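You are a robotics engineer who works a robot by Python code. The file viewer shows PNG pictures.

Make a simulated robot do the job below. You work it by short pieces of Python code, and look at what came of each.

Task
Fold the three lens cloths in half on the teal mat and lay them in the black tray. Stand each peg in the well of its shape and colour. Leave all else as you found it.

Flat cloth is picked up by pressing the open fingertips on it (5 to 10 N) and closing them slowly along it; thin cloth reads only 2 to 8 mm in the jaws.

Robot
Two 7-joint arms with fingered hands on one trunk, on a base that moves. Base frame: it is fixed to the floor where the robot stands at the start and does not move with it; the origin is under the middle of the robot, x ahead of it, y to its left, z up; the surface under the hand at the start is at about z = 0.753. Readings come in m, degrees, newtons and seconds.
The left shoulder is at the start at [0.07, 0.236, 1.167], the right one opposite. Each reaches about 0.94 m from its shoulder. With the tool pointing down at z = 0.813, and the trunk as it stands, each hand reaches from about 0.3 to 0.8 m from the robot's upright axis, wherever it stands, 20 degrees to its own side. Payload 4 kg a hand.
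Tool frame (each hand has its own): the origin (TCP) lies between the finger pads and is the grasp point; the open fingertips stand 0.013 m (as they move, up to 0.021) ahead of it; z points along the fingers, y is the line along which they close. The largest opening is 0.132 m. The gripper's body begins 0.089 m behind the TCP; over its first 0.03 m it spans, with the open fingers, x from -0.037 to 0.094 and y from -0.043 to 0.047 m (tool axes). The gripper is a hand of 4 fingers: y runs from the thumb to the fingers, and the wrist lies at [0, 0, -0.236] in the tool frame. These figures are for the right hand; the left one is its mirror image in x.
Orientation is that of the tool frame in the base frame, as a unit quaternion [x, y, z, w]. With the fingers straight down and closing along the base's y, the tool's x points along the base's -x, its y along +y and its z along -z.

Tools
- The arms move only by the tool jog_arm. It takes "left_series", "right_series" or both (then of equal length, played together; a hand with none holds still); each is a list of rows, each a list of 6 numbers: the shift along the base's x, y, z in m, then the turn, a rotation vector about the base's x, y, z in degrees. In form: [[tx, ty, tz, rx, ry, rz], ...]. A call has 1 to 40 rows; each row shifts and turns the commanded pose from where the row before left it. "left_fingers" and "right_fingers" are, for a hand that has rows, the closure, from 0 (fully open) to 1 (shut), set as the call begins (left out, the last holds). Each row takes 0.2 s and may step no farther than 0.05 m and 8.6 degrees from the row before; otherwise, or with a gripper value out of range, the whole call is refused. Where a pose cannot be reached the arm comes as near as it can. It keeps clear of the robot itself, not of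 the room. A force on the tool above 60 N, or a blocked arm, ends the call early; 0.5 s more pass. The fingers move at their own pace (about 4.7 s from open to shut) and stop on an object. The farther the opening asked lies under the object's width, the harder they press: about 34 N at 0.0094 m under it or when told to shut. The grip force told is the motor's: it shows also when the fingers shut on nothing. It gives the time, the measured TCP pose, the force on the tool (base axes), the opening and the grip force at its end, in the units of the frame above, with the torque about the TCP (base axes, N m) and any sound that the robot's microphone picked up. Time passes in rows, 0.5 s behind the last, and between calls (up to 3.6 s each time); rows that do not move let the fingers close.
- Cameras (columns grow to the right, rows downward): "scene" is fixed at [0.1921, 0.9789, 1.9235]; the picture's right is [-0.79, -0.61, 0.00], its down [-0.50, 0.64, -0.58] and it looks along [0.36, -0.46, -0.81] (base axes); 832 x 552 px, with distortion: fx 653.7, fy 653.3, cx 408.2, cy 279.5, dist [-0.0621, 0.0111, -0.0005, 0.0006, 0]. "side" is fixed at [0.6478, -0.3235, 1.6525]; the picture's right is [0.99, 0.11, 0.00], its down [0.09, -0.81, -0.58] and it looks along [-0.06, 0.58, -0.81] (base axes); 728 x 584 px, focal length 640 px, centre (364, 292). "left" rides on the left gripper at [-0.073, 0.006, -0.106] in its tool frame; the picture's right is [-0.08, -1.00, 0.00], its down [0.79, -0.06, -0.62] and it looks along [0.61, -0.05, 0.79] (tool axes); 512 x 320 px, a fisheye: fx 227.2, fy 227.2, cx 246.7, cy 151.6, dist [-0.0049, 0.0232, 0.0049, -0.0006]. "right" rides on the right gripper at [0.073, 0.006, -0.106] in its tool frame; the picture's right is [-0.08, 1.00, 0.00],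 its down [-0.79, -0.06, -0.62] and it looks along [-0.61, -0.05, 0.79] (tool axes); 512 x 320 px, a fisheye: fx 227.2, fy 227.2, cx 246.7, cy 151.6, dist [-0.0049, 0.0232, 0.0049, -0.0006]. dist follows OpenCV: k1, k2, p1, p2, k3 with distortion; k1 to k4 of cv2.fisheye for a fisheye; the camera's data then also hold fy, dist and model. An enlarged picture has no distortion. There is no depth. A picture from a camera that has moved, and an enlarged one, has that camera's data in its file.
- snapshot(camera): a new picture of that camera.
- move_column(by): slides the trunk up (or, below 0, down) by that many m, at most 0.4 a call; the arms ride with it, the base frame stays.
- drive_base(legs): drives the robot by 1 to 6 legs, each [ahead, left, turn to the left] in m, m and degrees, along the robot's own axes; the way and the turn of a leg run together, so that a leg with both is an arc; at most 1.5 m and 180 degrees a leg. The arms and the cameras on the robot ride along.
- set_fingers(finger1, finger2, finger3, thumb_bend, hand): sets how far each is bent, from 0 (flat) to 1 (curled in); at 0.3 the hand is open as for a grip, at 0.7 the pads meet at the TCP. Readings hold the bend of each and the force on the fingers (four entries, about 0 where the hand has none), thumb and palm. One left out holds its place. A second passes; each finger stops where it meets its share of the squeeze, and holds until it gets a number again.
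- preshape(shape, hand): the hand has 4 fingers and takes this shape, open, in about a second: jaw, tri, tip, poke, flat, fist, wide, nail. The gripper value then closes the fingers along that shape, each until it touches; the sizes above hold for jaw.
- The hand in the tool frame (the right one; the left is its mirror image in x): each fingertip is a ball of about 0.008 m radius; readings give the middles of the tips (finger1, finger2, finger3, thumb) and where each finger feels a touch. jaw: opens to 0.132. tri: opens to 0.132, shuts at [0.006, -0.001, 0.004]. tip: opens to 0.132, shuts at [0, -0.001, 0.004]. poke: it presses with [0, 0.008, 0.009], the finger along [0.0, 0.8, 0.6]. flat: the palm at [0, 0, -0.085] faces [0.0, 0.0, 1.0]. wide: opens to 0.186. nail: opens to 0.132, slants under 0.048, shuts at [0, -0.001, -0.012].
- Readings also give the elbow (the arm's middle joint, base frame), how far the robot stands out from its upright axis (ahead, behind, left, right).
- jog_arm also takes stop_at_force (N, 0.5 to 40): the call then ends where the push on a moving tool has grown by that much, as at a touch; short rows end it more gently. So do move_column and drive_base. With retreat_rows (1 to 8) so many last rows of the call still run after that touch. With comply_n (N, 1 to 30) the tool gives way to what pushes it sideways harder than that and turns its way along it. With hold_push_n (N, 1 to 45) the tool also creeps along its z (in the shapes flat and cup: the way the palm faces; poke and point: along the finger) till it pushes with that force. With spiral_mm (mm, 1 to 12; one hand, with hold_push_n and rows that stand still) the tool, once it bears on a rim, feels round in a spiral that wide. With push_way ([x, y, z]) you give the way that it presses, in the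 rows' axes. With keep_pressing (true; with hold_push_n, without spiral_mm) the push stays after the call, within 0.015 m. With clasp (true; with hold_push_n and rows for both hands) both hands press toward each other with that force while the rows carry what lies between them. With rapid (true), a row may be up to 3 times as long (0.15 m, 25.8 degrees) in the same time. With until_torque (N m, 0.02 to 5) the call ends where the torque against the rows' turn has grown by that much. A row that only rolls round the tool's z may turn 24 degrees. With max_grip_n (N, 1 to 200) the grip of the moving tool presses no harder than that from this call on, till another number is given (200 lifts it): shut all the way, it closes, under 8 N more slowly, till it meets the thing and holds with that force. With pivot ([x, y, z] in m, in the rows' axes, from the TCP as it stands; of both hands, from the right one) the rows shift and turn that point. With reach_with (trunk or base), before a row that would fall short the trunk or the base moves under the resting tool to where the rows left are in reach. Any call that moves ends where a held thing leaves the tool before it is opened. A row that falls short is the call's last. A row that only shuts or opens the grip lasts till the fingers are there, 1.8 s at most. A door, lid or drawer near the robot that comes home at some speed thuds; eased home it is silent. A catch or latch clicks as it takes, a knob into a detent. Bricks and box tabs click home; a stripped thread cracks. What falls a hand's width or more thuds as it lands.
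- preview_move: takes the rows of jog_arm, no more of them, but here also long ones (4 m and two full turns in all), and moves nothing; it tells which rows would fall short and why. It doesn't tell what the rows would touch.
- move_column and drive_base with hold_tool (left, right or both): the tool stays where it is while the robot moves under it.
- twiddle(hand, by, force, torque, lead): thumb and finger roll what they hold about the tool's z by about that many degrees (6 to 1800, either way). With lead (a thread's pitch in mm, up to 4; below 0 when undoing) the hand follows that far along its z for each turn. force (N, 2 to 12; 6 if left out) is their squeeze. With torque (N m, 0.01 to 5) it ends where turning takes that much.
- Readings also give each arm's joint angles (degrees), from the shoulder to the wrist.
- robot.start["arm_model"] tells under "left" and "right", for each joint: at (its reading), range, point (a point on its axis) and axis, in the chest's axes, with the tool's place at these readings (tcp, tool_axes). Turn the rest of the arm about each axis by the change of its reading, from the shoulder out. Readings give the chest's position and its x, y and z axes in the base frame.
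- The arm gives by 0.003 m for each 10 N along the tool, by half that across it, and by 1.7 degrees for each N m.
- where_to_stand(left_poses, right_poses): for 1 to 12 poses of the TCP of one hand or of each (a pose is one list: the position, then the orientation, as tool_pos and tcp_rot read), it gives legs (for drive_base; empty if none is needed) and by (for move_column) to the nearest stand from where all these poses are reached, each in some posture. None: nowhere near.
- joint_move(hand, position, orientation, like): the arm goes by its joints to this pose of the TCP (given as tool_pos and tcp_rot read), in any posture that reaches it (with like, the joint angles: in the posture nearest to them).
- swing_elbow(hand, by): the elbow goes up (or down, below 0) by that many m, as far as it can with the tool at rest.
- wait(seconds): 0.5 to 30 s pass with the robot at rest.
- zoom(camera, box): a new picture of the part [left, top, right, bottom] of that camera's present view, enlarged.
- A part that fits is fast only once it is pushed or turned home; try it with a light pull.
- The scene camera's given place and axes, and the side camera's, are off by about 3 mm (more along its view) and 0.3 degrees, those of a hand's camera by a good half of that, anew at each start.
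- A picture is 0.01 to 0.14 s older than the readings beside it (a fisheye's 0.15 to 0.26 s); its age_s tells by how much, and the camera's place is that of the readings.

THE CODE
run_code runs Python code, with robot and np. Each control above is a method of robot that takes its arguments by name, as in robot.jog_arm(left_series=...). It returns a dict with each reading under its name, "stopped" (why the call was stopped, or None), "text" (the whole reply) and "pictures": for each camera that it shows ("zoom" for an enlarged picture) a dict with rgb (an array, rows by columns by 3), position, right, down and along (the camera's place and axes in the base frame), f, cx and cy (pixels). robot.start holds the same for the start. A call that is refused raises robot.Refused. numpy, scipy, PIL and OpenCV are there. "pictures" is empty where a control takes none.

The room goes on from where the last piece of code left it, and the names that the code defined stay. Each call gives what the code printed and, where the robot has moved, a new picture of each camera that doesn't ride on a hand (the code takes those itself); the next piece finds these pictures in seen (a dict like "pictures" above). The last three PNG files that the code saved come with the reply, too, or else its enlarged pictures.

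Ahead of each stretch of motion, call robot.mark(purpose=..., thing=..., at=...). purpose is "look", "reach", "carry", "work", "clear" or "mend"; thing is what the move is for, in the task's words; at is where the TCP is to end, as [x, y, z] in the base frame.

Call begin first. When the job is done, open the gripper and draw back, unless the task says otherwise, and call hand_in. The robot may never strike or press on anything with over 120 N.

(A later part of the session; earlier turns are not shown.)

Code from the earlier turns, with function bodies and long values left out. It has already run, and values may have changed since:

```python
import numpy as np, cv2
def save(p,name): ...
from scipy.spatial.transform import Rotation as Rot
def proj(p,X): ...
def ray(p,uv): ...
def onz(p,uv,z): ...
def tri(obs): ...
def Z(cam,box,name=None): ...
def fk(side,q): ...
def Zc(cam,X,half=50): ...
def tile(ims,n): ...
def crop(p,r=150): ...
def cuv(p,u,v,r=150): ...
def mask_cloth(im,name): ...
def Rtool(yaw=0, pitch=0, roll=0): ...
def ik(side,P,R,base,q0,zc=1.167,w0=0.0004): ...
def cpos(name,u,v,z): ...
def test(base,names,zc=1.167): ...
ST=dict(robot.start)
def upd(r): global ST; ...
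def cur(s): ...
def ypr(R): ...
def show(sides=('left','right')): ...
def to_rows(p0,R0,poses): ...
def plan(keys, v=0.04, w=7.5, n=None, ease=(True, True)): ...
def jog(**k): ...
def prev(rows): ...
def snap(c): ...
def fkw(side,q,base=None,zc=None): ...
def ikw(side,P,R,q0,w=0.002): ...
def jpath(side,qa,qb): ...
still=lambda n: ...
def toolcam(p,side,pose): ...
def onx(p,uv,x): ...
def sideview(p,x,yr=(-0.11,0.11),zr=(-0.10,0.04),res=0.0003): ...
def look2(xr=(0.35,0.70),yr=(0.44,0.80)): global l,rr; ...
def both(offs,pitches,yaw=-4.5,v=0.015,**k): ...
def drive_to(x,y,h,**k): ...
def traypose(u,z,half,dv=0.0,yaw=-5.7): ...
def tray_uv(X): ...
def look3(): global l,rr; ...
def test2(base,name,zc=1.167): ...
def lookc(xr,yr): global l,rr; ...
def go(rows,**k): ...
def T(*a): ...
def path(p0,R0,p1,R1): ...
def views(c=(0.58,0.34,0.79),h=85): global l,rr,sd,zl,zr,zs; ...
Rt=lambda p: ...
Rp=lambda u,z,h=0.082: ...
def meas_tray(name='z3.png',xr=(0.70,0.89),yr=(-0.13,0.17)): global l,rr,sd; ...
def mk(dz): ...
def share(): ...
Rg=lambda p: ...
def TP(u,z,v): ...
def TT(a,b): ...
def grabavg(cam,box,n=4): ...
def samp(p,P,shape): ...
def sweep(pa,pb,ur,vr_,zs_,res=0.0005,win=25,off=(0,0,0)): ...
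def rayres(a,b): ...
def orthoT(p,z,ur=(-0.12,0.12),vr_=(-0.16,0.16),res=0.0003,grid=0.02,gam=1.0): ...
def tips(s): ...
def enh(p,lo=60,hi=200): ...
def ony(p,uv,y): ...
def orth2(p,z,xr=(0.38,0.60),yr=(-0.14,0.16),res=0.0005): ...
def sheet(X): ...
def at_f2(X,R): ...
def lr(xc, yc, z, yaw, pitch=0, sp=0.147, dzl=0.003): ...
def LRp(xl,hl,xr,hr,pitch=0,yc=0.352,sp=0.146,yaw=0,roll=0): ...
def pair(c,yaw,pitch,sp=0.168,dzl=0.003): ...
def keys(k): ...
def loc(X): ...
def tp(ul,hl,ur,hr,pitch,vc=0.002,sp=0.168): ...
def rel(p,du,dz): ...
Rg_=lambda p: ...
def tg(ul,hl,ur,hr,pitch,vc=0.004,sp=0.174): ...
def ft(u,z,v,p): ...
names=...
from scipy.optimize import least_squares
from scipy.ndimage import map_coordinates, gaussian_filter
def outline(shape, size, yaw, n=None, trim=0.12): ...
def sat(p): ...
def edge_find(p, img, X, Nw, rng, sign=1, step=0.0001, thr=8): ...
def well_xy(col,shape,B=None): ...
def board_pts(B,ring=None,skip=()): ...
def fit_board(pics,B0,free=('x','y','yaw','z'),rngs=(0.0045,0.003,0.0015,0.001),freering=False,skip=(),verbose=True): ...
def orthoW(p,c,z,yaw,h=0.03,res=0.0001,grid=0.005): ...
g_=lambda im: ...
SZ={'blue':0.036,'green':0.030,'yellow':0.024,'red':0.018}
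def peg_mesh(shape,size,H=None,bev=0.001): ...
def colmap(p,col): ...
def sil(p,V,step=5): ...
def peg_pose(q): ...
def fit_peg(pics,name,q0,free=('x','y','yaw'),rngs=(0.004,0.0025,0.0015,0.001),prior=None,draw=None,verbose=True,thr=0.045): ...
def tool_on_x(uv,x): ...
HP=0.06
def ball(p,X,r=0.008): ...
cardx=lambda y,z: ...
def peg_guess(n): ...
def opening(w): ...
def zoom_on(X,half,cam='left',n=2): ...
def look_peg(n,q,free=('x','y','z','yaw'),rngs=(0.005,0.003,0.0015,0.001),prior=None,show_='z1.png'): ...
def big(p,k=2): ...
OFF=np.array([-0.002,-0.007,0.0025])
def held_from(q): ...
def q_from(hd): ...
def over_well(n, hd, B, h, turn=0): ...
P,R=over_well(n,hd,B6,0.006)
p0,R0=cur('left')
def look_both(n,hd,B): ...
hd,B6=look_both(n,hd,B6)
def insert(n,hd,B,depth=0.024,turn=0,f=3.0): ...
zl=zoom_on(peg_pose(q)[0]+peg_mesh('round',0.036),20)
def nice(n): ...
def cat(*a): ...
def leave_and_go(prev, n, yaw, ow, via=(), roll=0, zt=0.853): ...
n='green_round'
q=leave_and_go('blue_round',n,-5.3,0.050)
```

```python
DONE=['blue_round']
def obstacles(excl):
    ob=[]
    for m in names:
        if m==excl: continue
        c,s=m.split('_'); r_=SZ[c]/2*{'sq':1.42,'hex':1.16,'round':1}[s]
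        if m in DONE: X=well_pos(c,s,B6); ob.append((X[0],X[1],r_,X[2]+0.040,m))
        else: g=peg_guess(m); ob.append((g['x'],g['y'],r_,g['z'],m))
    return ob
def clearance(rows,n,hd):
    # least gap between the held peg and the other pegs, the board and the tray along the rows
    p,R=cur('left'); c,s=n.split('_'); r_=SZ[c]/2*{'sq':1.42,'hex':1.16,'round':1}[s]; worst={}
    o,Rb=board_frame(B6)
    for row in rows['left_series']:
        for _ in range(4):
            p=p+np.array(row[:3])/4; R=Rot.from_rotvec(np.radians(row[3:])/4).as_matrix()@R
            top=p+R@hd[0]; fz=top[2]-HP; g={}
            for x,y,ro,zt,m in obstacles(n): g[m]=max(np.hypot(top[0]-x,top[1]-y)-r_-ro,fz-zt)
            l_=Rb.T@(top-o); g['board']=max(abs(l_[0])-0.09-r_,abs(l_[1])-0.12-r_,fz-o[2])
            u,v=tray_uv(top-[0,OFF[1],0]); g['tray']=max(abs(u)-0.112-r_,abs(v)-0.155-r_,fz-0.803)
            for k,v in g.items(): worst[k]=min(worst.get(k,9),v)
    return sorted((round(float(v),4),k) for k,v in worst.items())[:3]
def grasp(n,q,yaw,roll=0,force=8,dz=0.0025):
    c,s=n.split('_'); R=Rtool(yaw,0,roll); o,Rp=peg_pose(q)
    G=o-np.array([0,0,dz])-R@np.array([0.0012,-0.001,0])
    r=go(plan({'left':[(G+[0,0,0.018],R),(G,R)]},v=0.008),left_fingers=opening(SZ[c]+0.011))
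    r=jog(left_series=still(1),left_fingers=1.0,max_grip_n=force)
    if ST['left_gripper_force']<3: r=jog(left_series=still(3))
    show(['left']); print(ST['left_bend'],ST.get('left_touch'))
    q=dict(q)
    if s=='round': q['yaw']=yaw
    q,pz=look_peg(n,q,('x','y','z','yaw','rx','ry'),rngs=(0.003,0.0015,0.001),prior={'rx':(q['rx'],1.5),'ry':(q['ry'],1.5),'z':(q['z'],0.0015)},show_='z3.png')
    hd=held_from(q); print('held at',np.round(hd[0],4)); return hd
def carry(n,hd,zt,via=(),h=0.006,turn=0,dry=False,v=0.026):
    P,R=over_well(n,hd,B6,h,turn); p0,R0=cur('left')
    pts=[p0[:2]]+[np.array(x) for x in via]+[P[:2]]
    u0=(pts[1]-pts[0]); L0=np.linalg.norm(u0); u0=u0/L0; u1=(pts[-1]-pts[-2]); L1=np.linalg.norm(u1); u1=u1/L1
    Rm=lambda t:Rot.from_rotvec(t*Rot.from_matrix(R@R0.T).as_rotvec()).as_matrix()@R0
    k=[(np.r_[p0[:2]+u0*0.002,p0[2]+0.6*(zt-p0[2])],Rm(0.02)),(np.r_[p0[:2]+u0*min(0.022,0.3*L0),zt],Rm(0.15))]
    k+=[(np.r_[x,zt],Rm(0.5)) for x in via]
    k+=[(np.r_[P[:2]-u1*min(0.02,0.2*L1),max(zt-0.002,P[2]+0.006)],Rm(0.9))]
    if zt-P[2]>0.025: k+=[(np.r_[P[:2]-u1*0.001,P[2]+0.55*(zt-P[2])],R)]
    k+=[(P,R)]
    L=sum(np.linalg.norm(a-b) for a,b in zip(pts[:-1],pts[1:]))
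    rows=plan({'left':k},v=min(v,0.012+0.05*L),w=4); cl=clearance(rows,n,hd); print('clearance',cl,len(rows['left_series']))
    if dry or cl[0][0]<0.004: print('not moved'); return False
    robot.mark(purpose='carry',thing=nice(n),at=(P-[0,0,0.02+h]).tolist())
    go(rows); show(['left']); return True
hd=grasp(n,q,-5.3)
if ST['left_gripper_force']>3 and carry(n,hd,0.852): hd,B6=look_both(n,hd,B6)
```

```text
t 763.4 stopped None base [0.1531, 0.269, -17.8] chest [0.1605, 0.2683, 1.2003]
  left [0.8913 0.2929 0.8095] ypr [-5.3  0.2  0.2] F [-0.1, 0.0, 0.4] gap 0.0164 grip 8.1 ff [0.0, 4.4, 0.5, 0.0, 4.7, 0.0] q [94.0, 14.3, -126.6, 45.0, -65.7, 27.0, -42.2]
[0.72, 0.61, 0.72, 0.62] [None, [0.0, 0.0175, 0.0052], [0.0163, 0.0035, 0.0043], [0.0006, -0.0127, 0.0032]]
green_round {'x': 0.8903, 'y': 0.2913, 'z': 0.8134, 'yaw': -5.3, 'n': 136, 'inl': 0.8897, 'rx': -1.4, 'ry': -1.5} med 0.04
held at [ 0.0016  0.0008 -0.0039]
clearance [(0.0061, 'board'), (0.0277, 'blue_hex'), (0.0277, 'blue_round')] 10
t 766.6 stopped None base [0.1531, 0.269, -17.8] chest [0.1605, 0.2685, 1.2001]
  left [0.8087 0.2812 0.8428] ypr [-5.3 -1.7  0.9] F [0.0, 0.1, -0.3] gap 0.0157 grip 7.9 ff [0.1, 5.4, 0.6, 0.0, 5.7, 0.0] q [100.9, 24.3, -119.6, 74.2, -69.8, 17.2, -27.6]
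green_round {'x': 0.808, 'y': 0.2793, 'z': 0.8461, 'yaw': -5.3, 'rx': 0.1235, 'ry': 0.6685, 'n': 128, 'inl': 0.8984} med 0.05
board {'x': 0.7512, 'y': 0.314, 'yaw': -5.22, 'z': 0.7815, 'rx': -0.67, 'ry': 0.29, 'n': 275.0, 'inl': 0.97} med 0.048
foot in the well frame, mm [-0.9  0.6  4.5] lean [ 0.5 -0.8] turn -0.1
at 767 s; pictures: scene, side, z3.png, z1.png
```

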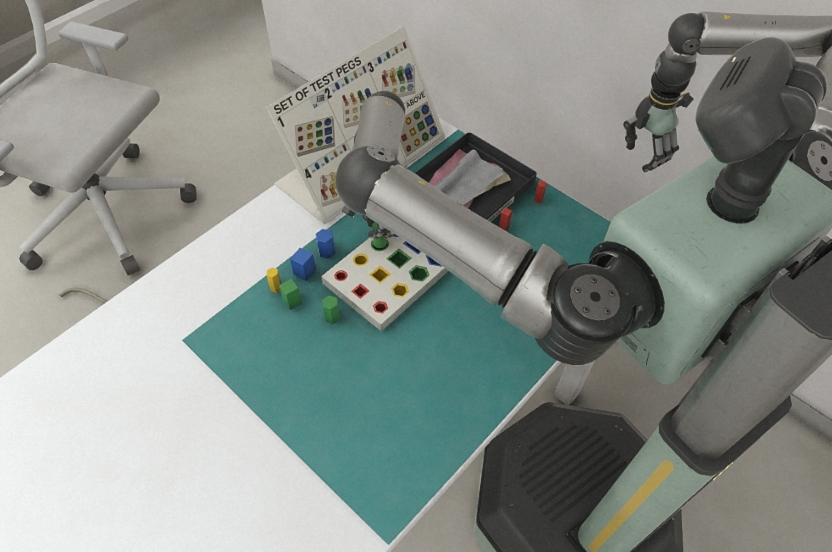

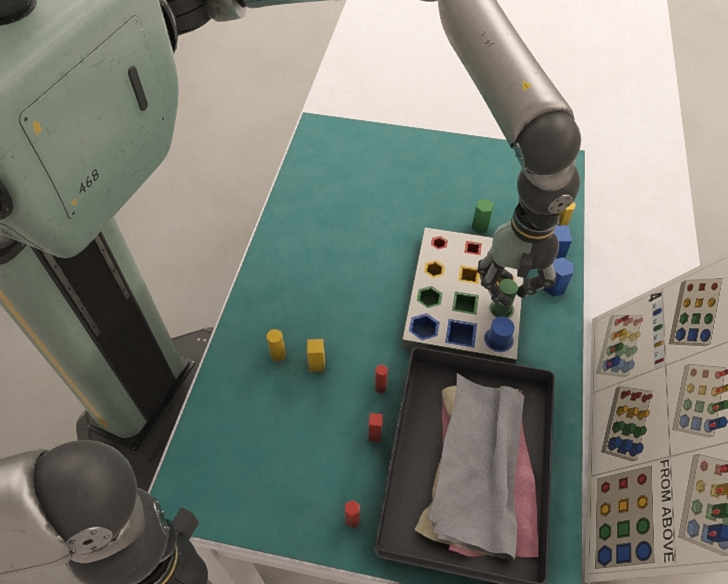

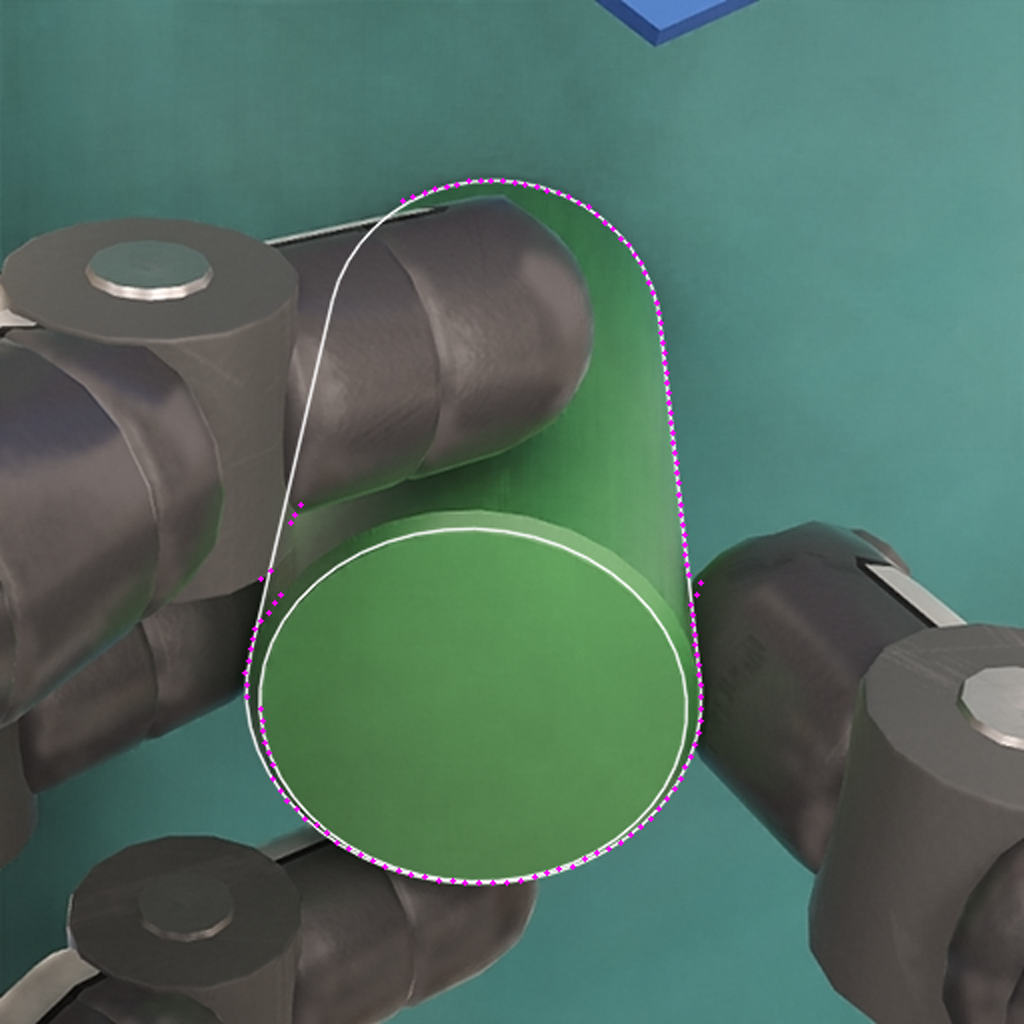

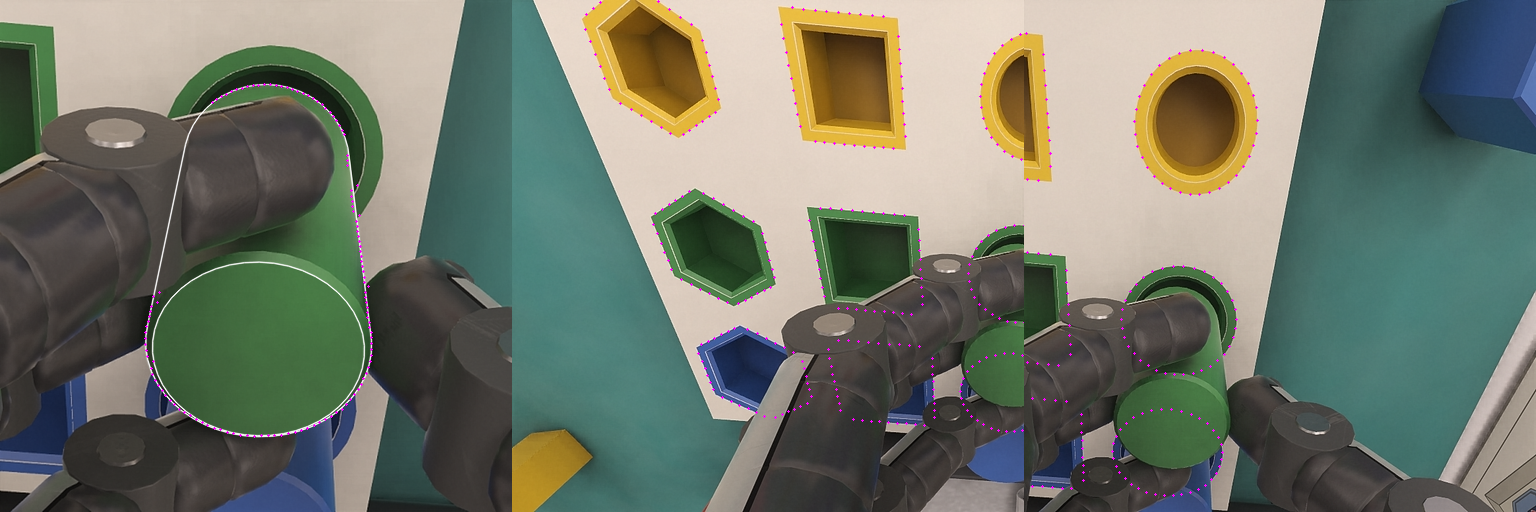

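```python
dep=insert(n,hd,B6)
if dep>0.017:
    DONE.append(n); prev=n; n='yellow_round'
    q=leave_and_go(prev,n,-5.3,0.044,zt=0.856)
```

```text
stopped: stopped in row 11 (left hand): the force on the tool changed by as much as was asked; the commanded pose now lies on the row's line, as far along as the tool got | foot mm [  0.3   0.2 -20. ] dF [0.  0.3 0.8] None
t 775.6 stopped None base [0.1531, 0.269, -17.8] chest [0.1593, 0.2675, 1.1995]
  left [0.4504 0.1686 0.8425] ypr [-5.1 -0.   0. ] F [0.2, 0.2, 0.3] gap 0.0476 grip 0.0 ff [0.0, 0.1, 0.1, 0.0, 0.0, 0.1] q [102.5, 4.4, -109.5, 126.8, -67.8, -1.0, 42.6]
yellow_round {'x': 0.4518, 'y': 0.1705, 'z': 0.8141, 'yaw': 0, 'n': 144, 'inl': 1.0, 'rx': -0.6152, 'ry': 0.2305} med 0.01
at 776 s; pictures: scene, side, z1.png
```

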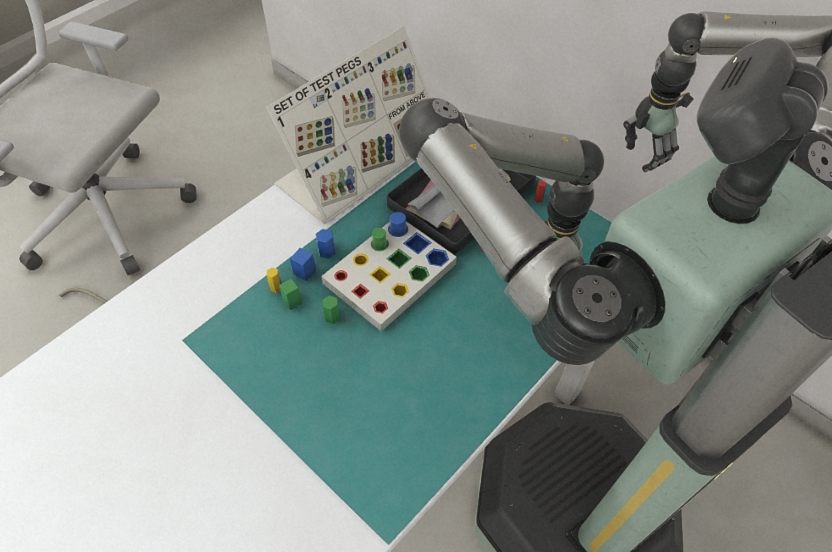

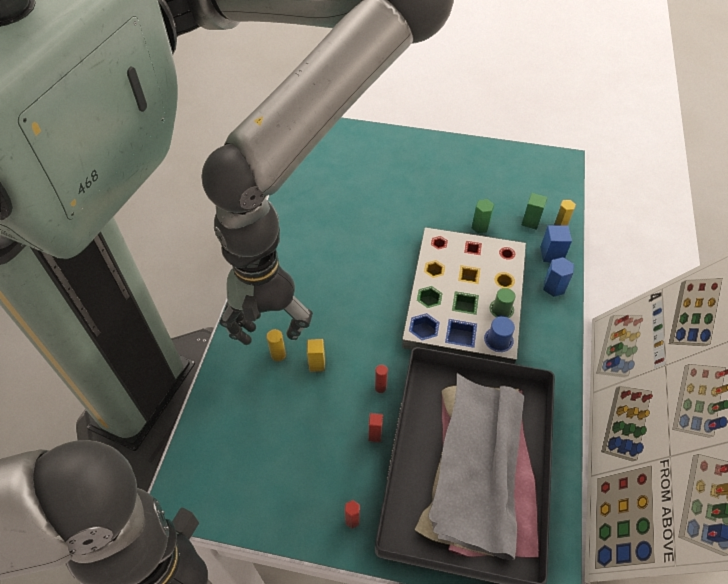

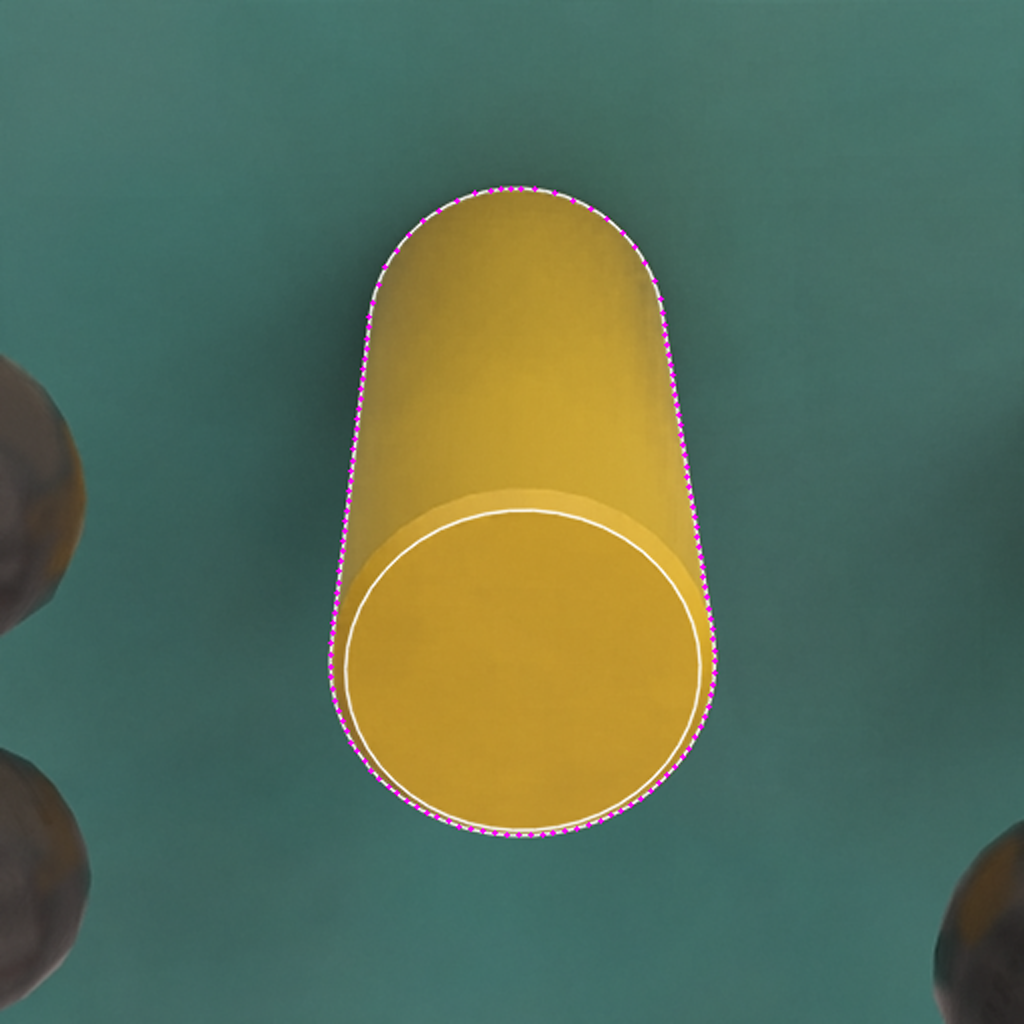

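```python
def grasp(n,q,yaw,roll=0,force=8,dz=0.003,under=0.006):
    c,s=n.split('_'); R=Rtool(yaw,0,roll); o,Rp=peg_pose(q)
    G=o-np.array([0,0,dz])-R@np.array([0.0012,-0.0002,0])
    r=go(plan({'left':[(G+[0,0,0.018],R),(G,R)]},v=0.008),left_fingers=opening(SZ[c]+0.010))
    r=jog(left_series=still(1),left_fingers=opening(SZ[c]-under),max_grip_n=force)
    if ST['left_gripper_force']<3: r=jog(left_series=still(3))
    show(['left']); print(ST['left_bend'],ST.get('left_touch'))
    q=dict(q)
    if s=='round': q['yaw']=yaw
    q,pz=look_peg(n,q,('x','y','z','yaw','rx','ry'),rngs=(0.003,0.0015,0.001),prior={'rx':(q['rx'],1.5),'ry':(q['ry'],1.5),'z':(q['z'],0.0015)},show_='z3.png')
    hd=held_from(q); print('held at',np.round(hd[0],4)); return hd
hd=grasp(n,q,-5.3)
if ST['left_gripper_force']>3 and carry(n,hd,0.862,via=[(0.53,0.228)]): hd,B6=look_both(n,hd,B6)
```

```text
t 778.4 stopped None base [0.1531, 0.269, -17.8] chest [0.1594, 0.2676, 1.1995]
  left [0.4521 0.1718 0.8114] ypr [-5.1 -0.1 -0.1] F [0.0, 0.0, 0.4] gap 0.0203 grip 8.3 ff [0.0, 4.2, 0.1, 0.0, 4.1, 0.0] q [98.8, 4.1, -113.1, 124.8, -66.4, -5.4, 40.4]
[0.67, 0.63, 0.66, 0.64] [None, [0.0002, 0.0138, 0.0057], None, [0.0007, -0.0097, 0.003]]
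yellow_round {'x': 0.451, 'y': 0.1709, 'z': 0.8152, 'yaw': -5.3, 'n': 142, 'inl': 0.9155, 'rx': -1.3, 'ry': -2.7} med 0.02
held at [ 0.001   0.001  -0.0038]
clearance [(0.0054, 'board'), (0.0211, 'yellow_sq'), (0.0273, 'green_round')] 20
t 783.0 stopped None base [0.1531, 0.269, -17.8] chest [0.1603, 0.2689, 1.2001]
  left [0.8154 0.3405 0.8428] ypr [-5.  -3.   0.4] F [-0.1, 0.3, -0.1] gap 0.0178 grip 1.9 ff [0.1, 2.4, 0.0, 0.1, 2.3, 0.0] q [103.6, 30.6, -124.4, 76.8, -67.5, 19.7, -31.7]
yellow_round {'x': 0.8152, 'y': 0.3381, 'z': 0.8448, 'yaw': -5.2, 'rx': 3.6, 'ry': 0.7003, 'n': 137, 'inl': 0.8175} med 0.1
board {'x': 0.7512, 'y': 0.3134, 'yaw': -5.21, 'z': 0.7825, 'rx': -0.72, 'ry': 0.16, 'n': 265.0, 'inl': 0.97} med 0.049
foot in the well frame, mm [0.4 4.  3. ] lean [ 0.9 -4.3] turn 0.0
at 783 s; pictures: scene, side, z3.png, z1.png
```

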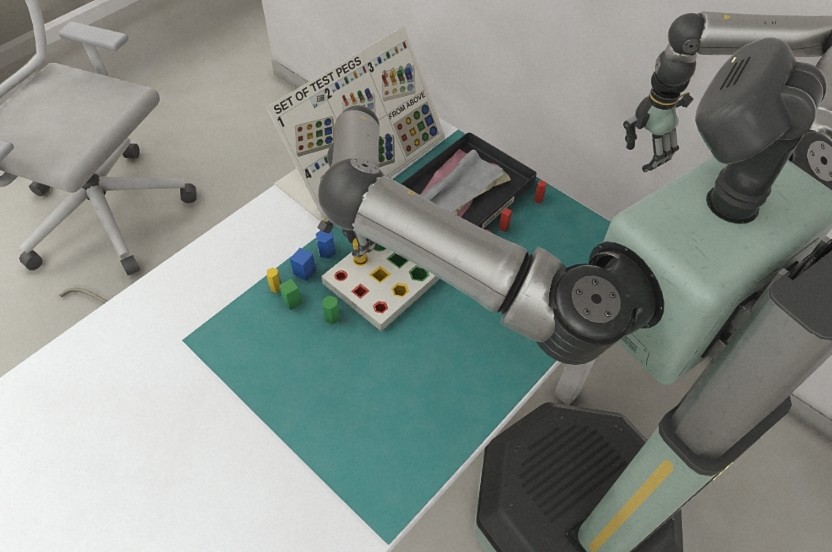

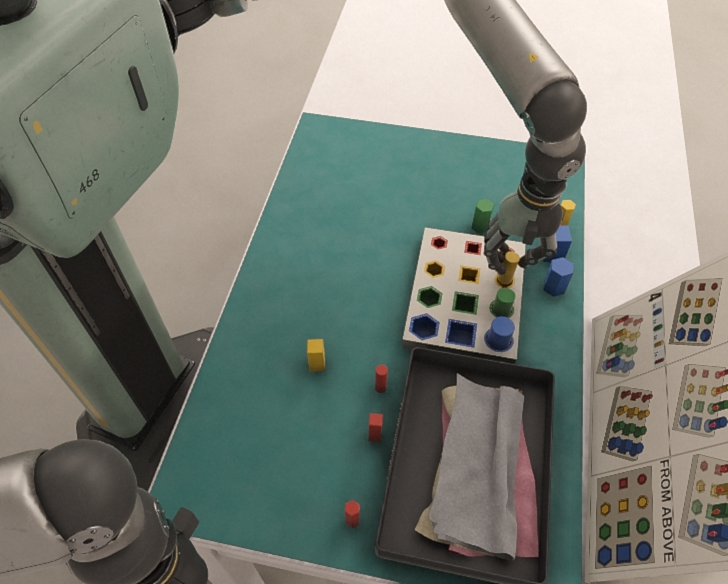

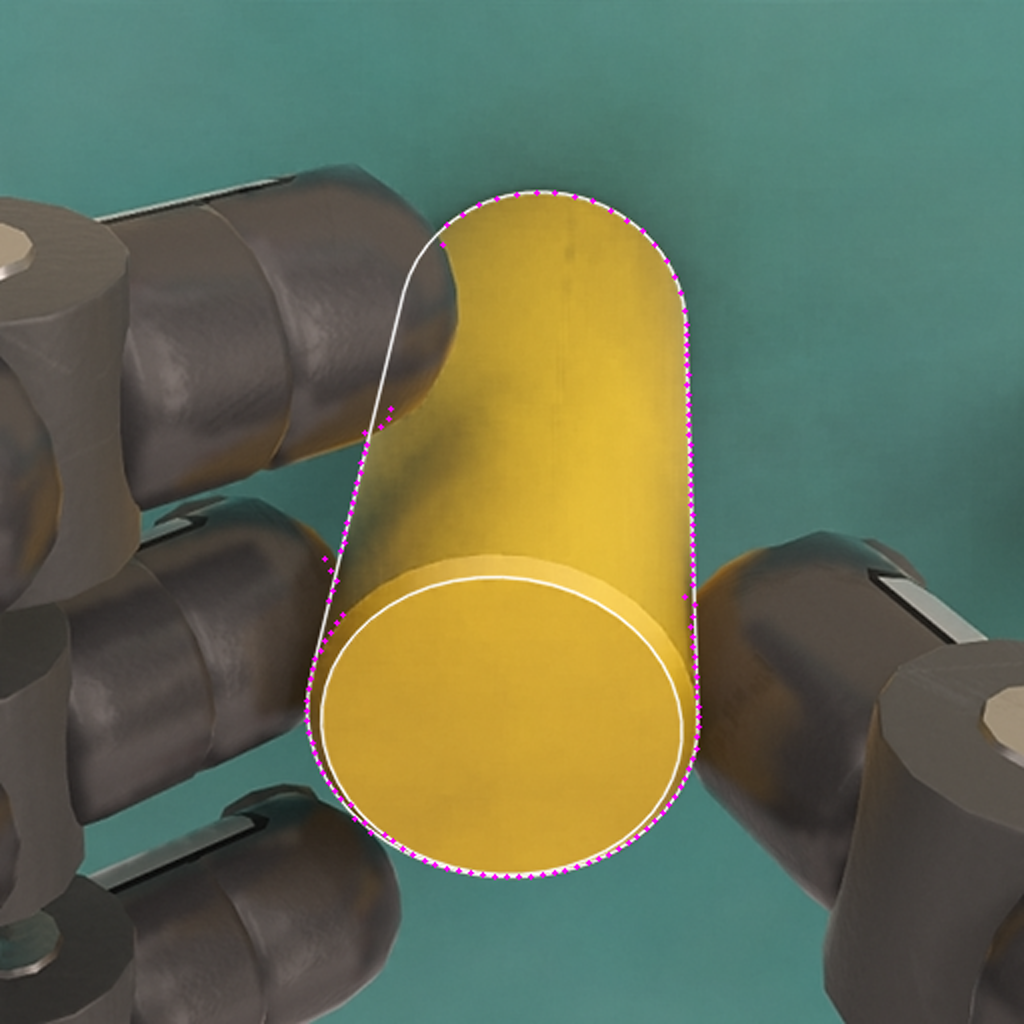

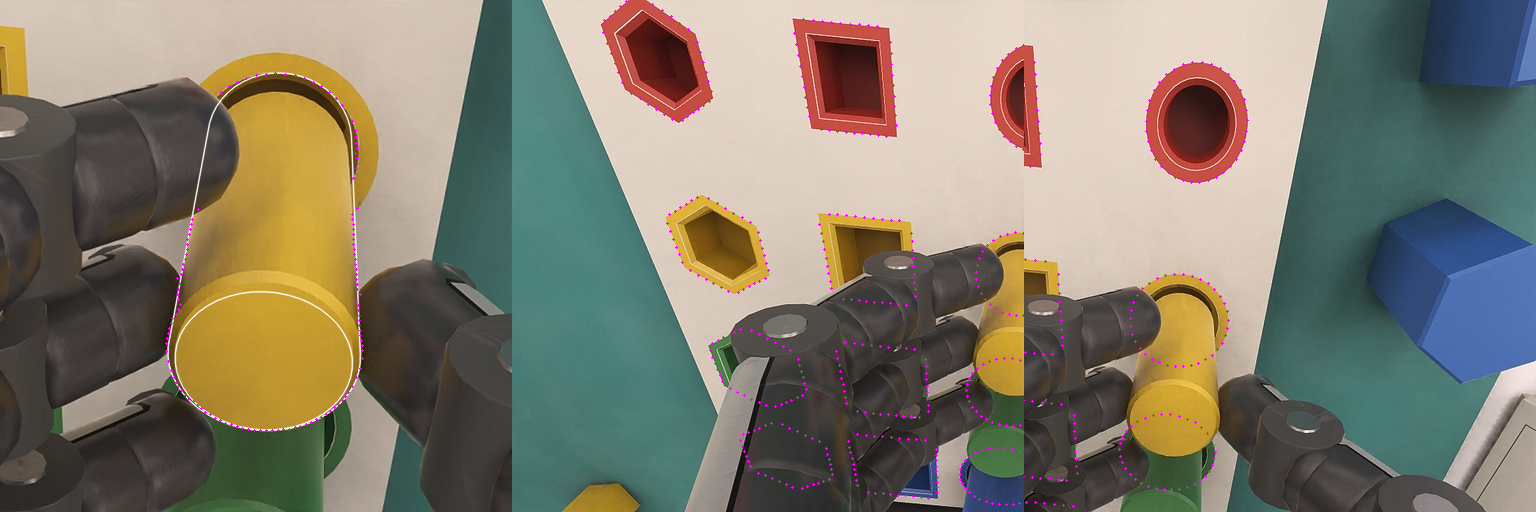

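```python
def fit_held(p,name,q0,rngs=(0.0012,0.0008,0.0005),prior=None,draw=None):
    # plain colour steps close to the expected outline, plus the rim of the top face
    col,shape=name.split('_'); q=dict(q0); free=[k for k in ('x','y','z','yaw','rx','ry') if not(k=='yaw' and shape=='round')]
    M=peg_mesh(shape,SZ[col]); k=len(M)//4
    def verts(q): o,R=peg_pose(q); return o+M@R.T
    def geom(V,S):
        uv=proj(p,V); a=uv[S[:,0].astype(int)]; b=uv[S[:,1].astype(int)]; m=a+(b-a)*S[:,2:3]; t=(b-a)/np.linalg.norm(b-a,axis=1,keepdims=True)
        return m,np.c_[t[:,1],-t[:,0]]
    rgb=gaussian_filter(p['rgb'].astype(np.float32),(0.7,0.7,0)); cm=colmap(p,col); H,W=cm.shape
    for rng in rngs:
        V=verts(q); c=V.mean(0); mpp=((c-p['position'])@np.array(p['along']))/p['f']
        S=sil(p,V,4); m,n_=geom(V,S); sg=np.sign(((m-proj(p,V).mean(0))*n_).sum(1))[:,None]
        inside=map_coordinates(cm,(m-n_*sg*(0.002/mpp))[:,::-1].T,order=1,mode='nearest')
        S=S[inside>0.06]; m,n_=geom(V,S)
        R_=rng/mpp+1; s=np.arange(-R_,R_+0.01,0.25); Q=m[:,None]+n_[:,None]*s[None,:,None]; G=0
        for ch in range(3):
            w=map_coordinates(rgb[...,ch],[Q[...,1],Q[...,0]],order=1,mode='nearest'); G=G+np.gradient(gaussian_filter(w,(0,2)),axis=1)**2
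        G=np.sqrt(G)*4; Gw=G*np.exp(-0.5*(s/R_)**2*1.5); i=Gw.argmax(1); ok=(G[np.arange(len(i)),i]>2.5)&(i>1)&(i<len(s)-2)
        S=S[ok]; E=(m+n_*s[i][:,None])[ok]
        def res(v):
            q2=dict(q); q2.update(zip(free,v)); m,n_=geom(verts(q2),S); out=[((E-m)*n_).sum(1)*mpp*1000]
            if prior: out.append(np.array([(q2[k_]-v0)/sd*0.1 for k_,(v0,sd) in prior.items()]))
            return np.concatenate(out)
        s_=least_squares(res,[q.get(k_,0) for k_ in free],loss='cauchy',f_scale=max(0.1,rng*200),x_scale=[1 if k_ in('yaw','rx','ry') else 0.001 for k_ in free]); q.update(zip(free,map(float,s_.x)))
    r=res(s_.x); q['n']=len(r); q['inl']=float((abs(r)<0.25).mean())
    print(name,{k_:round(v,4 if abs(v)<1 else 1) for k_,v in q.items()},'med',round(float(np.median(abs(r))),2))
    if draw is not None:
        im=big(p,2); uv=proj(p,verts(q))*2+0.5
        cv2.polylines(im,[np.int32(cv2.convexHull(uv.astype(np.float32))*16)],True,(255,255,255),1,cv2.LINE_AA,4)
        cv2.polylines(im,[np.int32(uv[:k]*16)],True,(255,255,255),1,cv2.LINE_AA,4)
        for e in E*2+0.5: cv2.circle(im,(int(round(e[0])),int(round(e[1]))),1,(255,0,255),-1)
        draw.append(im)
    return q
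def look_both(n,hd,B):
    q=q_from(hd); o,Rp=peg_pose(q); c,s=n.split('_')
    pz=zoom_on(o+peg_mesh(s,SZ[c])@Rp.T,14); d=[]
    q=fit_held(pz,n,q,prior={'rx':(q['rx'],1.5),'ry':(q['ry'],1.5),'z':(q['z'],0.001)},draw=d)
    pb=[grabavg('left',bx,1) for bx in ([70,20,250,200],[190,0,370,180])]; d2=[]
    B=fit_board6(pb,B,prior={'rx':(B['rx'],0.3),'ry':(B['ry'],0.3)},draw=d2,rngs=(0.004,0.0025,0.0015,0.001))
    save(np.hstack([d[0],np.vstack([cv2.resize(x,(512,512)) for x in (d2*2)[:2]])]) if d[0].shape[0]==1024 else d[0],'z1.png')
    o,Rp=peg_pose(q); ob,Rb=board_frame(B); foot=o-Rp[:,2]*HP
    print('foot in the well frame, mm',np.round(Rb.T@(foot-well_pos(c,s,B))*1000,1),'lean',np.round(np.degrees(Rb.T@Rp[:,2])[:2],1),'turn',round(q['yaw']-B['yaw'],1))
    return held_from(q),B
# the pose in the hand as measured at the grasp
Rg_=Rtool(-5.1,-0.1,-0.1); hd=(np.array([0.001,0.001,-0.0038]),Rg_.T@peg_pose(dict(x=0,y=0,z=0,yaw=-5.3,rx=-1.3,ry=-2.7))[1])
hd,B6=look_both(n,hd,B6); print(np.round(hd[0],4))
```

```text
yellow_round {'x': 0.8153, 'y': 0.3391, 'z': 0.8452, 'yaw': -5.2, 'rx': -0.5606, 'ry': 1.2, 'n': 183, 'inl': 0.929} med 0.03
board {'x': 0.7512, 'y': 0.3134, 'yaw': -5.21, 'z': 0.7825, 'rx': -0.72, 'ry': 0.16, 'n': 265.0, 'inl': 0.96} med 0.049
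foot in the well frame, mm [0.3 0.7 3.3] lean [ 1.  -0.1] turn -0.0
[ 0.0014  0.0001 -0.0024]
at 783 s; pictures: z1.png
```

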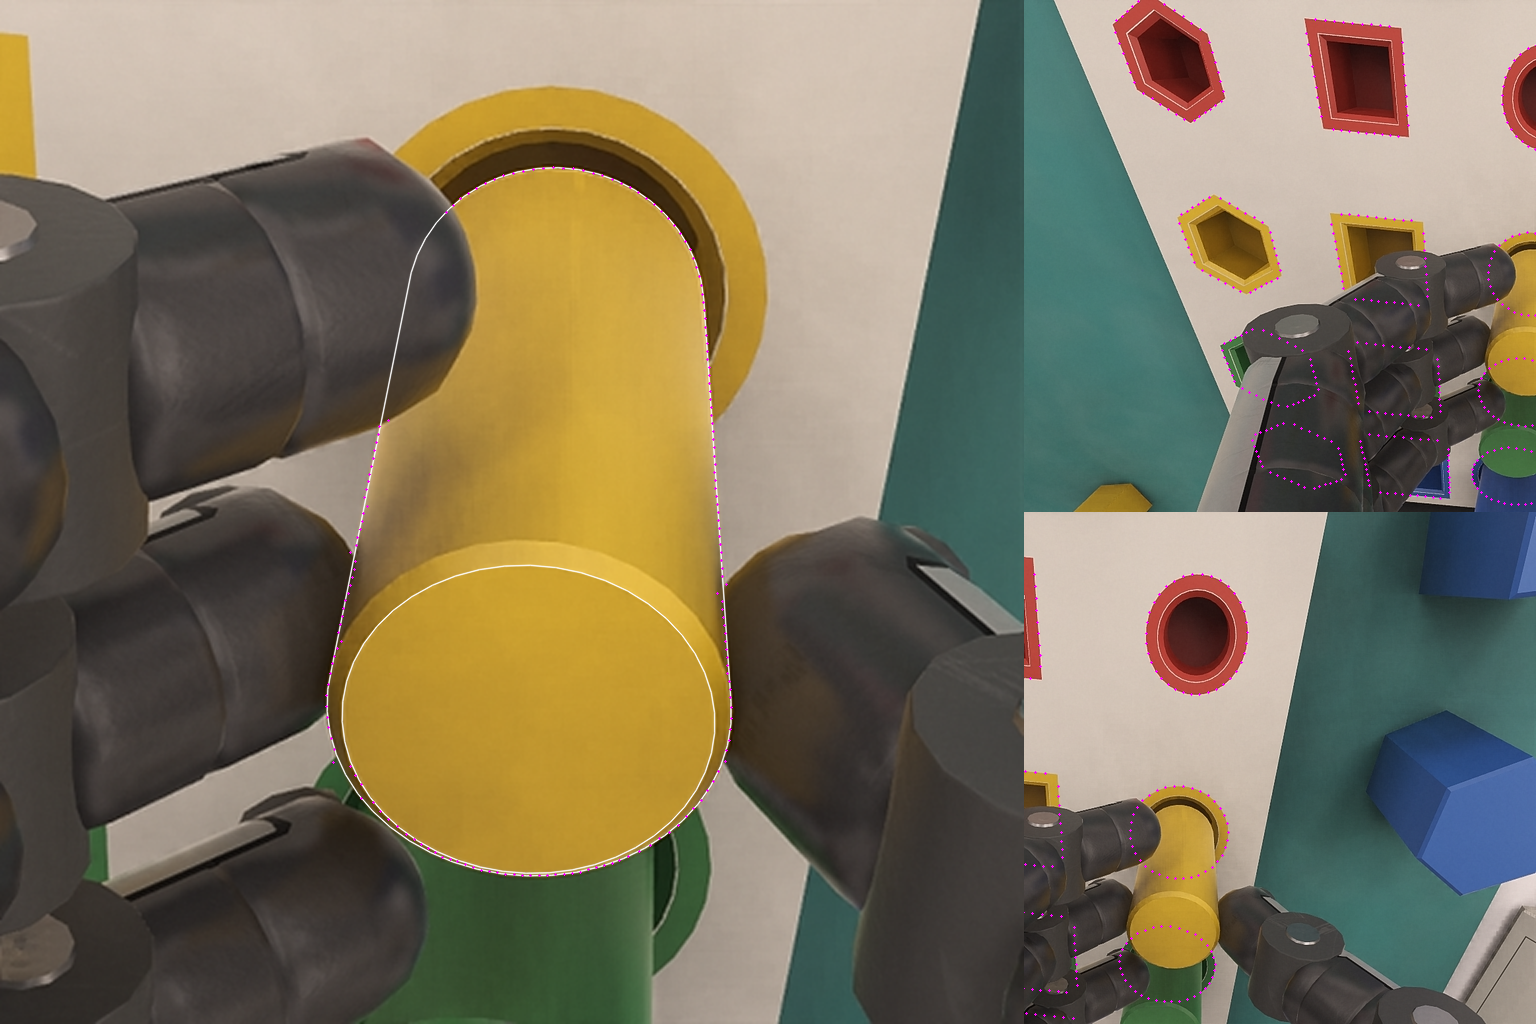

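```python
dep=insert(n,hd,B6,f=2.2)
if dep>0.017:
    DONE.append(n); prev=n; n='red_round'
    q=leave_and_go(prev,n,-5.3,0.038,zt=0.856)
```

```text
stopped: stopped in row 11 (left hand): the force on the tool changed by as much as was asked; the commanded pose now lies on the row's line, as far along as the tool got | foot mm [  0.5  -0.3 -20.3] dF [0.2 0.  0.7] None
t 791.5 stopped None base [0.1531, 0.269, -17.8] chest [0.1598, 0.2676, 1.1998]
  left [0.6209 0.1279 0.8417] ypr [-5.1 -0.2 -0.1] F [0.1, 0.0, 0.1] gap 0.0409 grip 0.2 ff [0.0, 0.0, 0.0, 0.0, 0.0, 0.1] q [99.7, 10.0, -110.5, 97.0, -70.0, 7.3, 9.1]
red_round {'x': 0.6215, 'y': 0.1295, 'z': 0.8153, 'yaw': 0, 'n': 123, 'inl': 1.0, 'rx': -0.8101, 'ry': 0.3527} med 0.02
at 791 s; pictures: scene, side, z1.png
```

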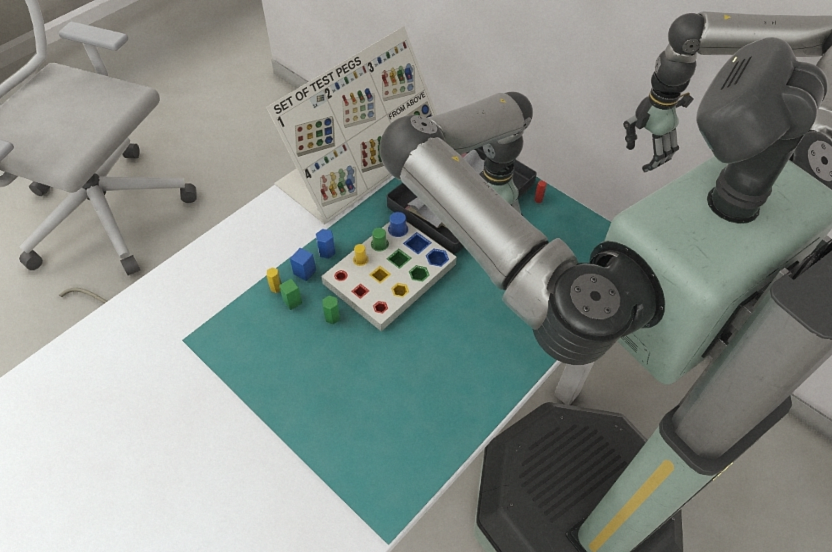

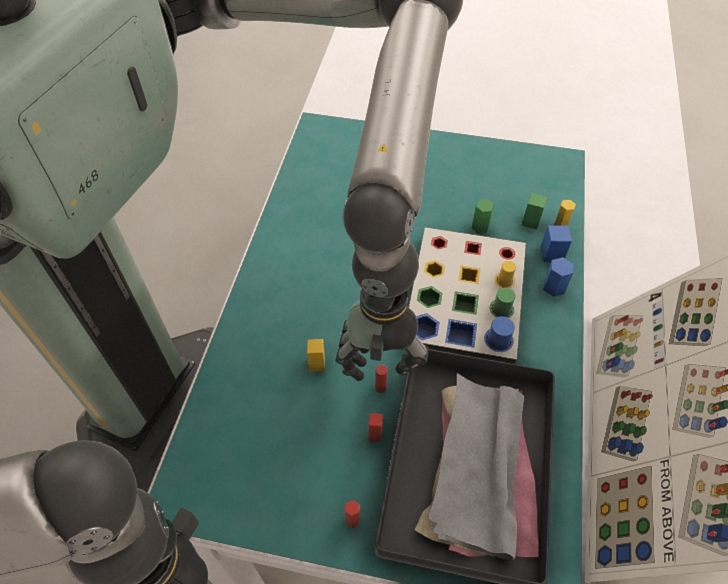

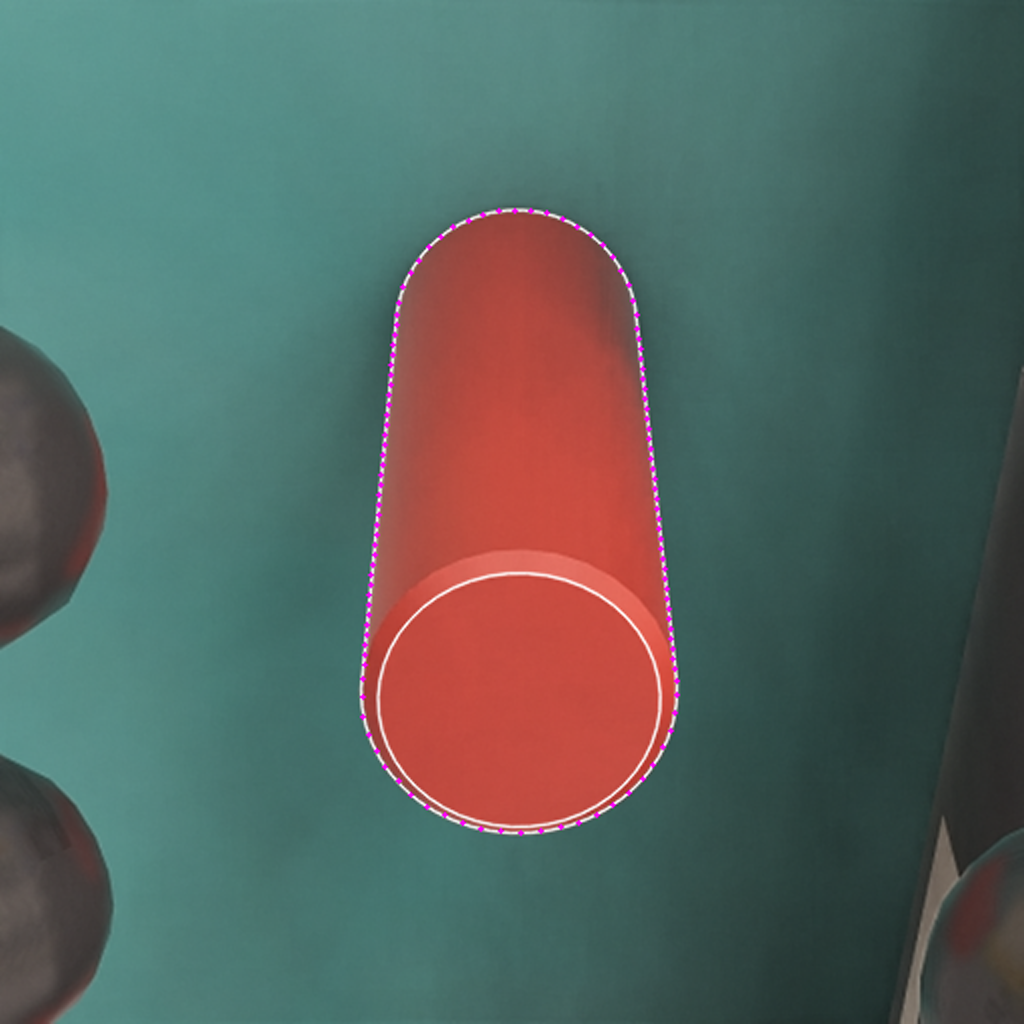

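```python
def grasp(n,q,yaw,roll=0,pitch=-3,force=8,dz=0.0035,under=0.009,pre=0.010):
    c,s=n.split('_'); R=Rtool(yaw,pitch,roll); o,Rp=peg_pose(q)
    G=o-np.array([0,0,dz+0.004])-R@np.array([0.0012,0.0,0.004])
    r=go(plan({'left':[(G+[0,0,0.018],R),(G,R)]},v=0.008),left_fingers=opening(SZ[c]+pre))
    r=jog(left_series=still(1),left_fingers=opening(SZ[c]-under),max_grip_n=force)
    if ST['left_gripper_force']<3: r=jog(left_series=still(3))
    show(['left']); print(ST['left_bend'],ST.get('left_touch'))
    q=dict(q)
    if s=='round': q['yaw']=yaw
    q,pz=look_peg(n,q,('x','y','z','yaw','rx','ry'),rngs=(0.003,0.0015,0.001),prior={'rx':(q['rx'],1.5),'ry':(q['ry'],1.5),'z':(q['z'],0.001)},show_='z3.png')
    hd=held_from(q); print('held at',np.round(hd[0],4)); return hd
q['z']=0.8145
hd=grasp(n,q,-5.3,pitch=-3.5,force=7)
if ST['left_gripper_force']>3 and carry(n,hd,0.860,via=[(0.625,0.205),(0.72,0.345)],h=0.007): hd,B6=look_both(n,hd,B6)
```

```text
t 794.4 stopped None base [0.1531, 0.269, -17.8] chest [0.1599, 0.2676, 1.1998]
  left [0.6217 0.13   0.8108] ypr [-5.3 -3.3  0.2] F [0.0, 0.0, 0.2] gap 0.0157 grip 6.6 ff [0.0, 3.6, 0.0, 0.0, 3.6, 0.0] q [96.2, 9.5, -112.2, 92.7, -68.3, 8.3, 5.2]
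[0.68, 0.64, 0.68, 0.66] [None, [-0.0003, 0.0113, 0.0051], None, [-0.0002, -0.0067, 0.0036]]
red_round {'x': 0.6201, 'y': 0.1295, 'z': 0.8155, 'yaw': -5.3, 'n': 140, 'inl': 0.85, 'rx': -1.1, 'ry': -3.3} med 0.03
held at [ 0.0006  0.0019 -0.0046]
clearance [(0.0057, 'board'), (0.0292, 'tray'), (0.0302, 'yellow_round')] 18
t 798.4 stopped None base [0.1531, 0.269, -17.8] chest [0.1606, 0.269, 1.1999]
  left [0.8213 0.4    0.8428] ypr [-5.5 -6.8  0.2] F [0.1, 0.1, -0.1] gap 0.015 grip 6.7 ff [0.0, 3.4, 0.0, 0.0, 3.5, 0.0] q [102.5, 35.3, -123.9, 72.2, -72.1, 22.6, -42.1]
red_round {'x': 0.8201, 'y': 0.3989, 'z': 0.8471, 'yaw': -5.4, 'rx': -0.3546, 'ry': 0.8421, 'n': 195, 'inl': 0.8872} med 0.03
board {'x': 0.7528, 'y': 0.3142, 'yaw': -5.18, 'z': 0.782, 'rx': -0.83, 'ry': -0.0, 'n': 136.0, 'inl': 0.93} med 0.057
foot in the well frame, mm [-1.5 -0.1  6.3] lean [ 0.9 -0.4] turn -0.3
at 798 s; pictures: scene, side, z3.png, z1.png
```

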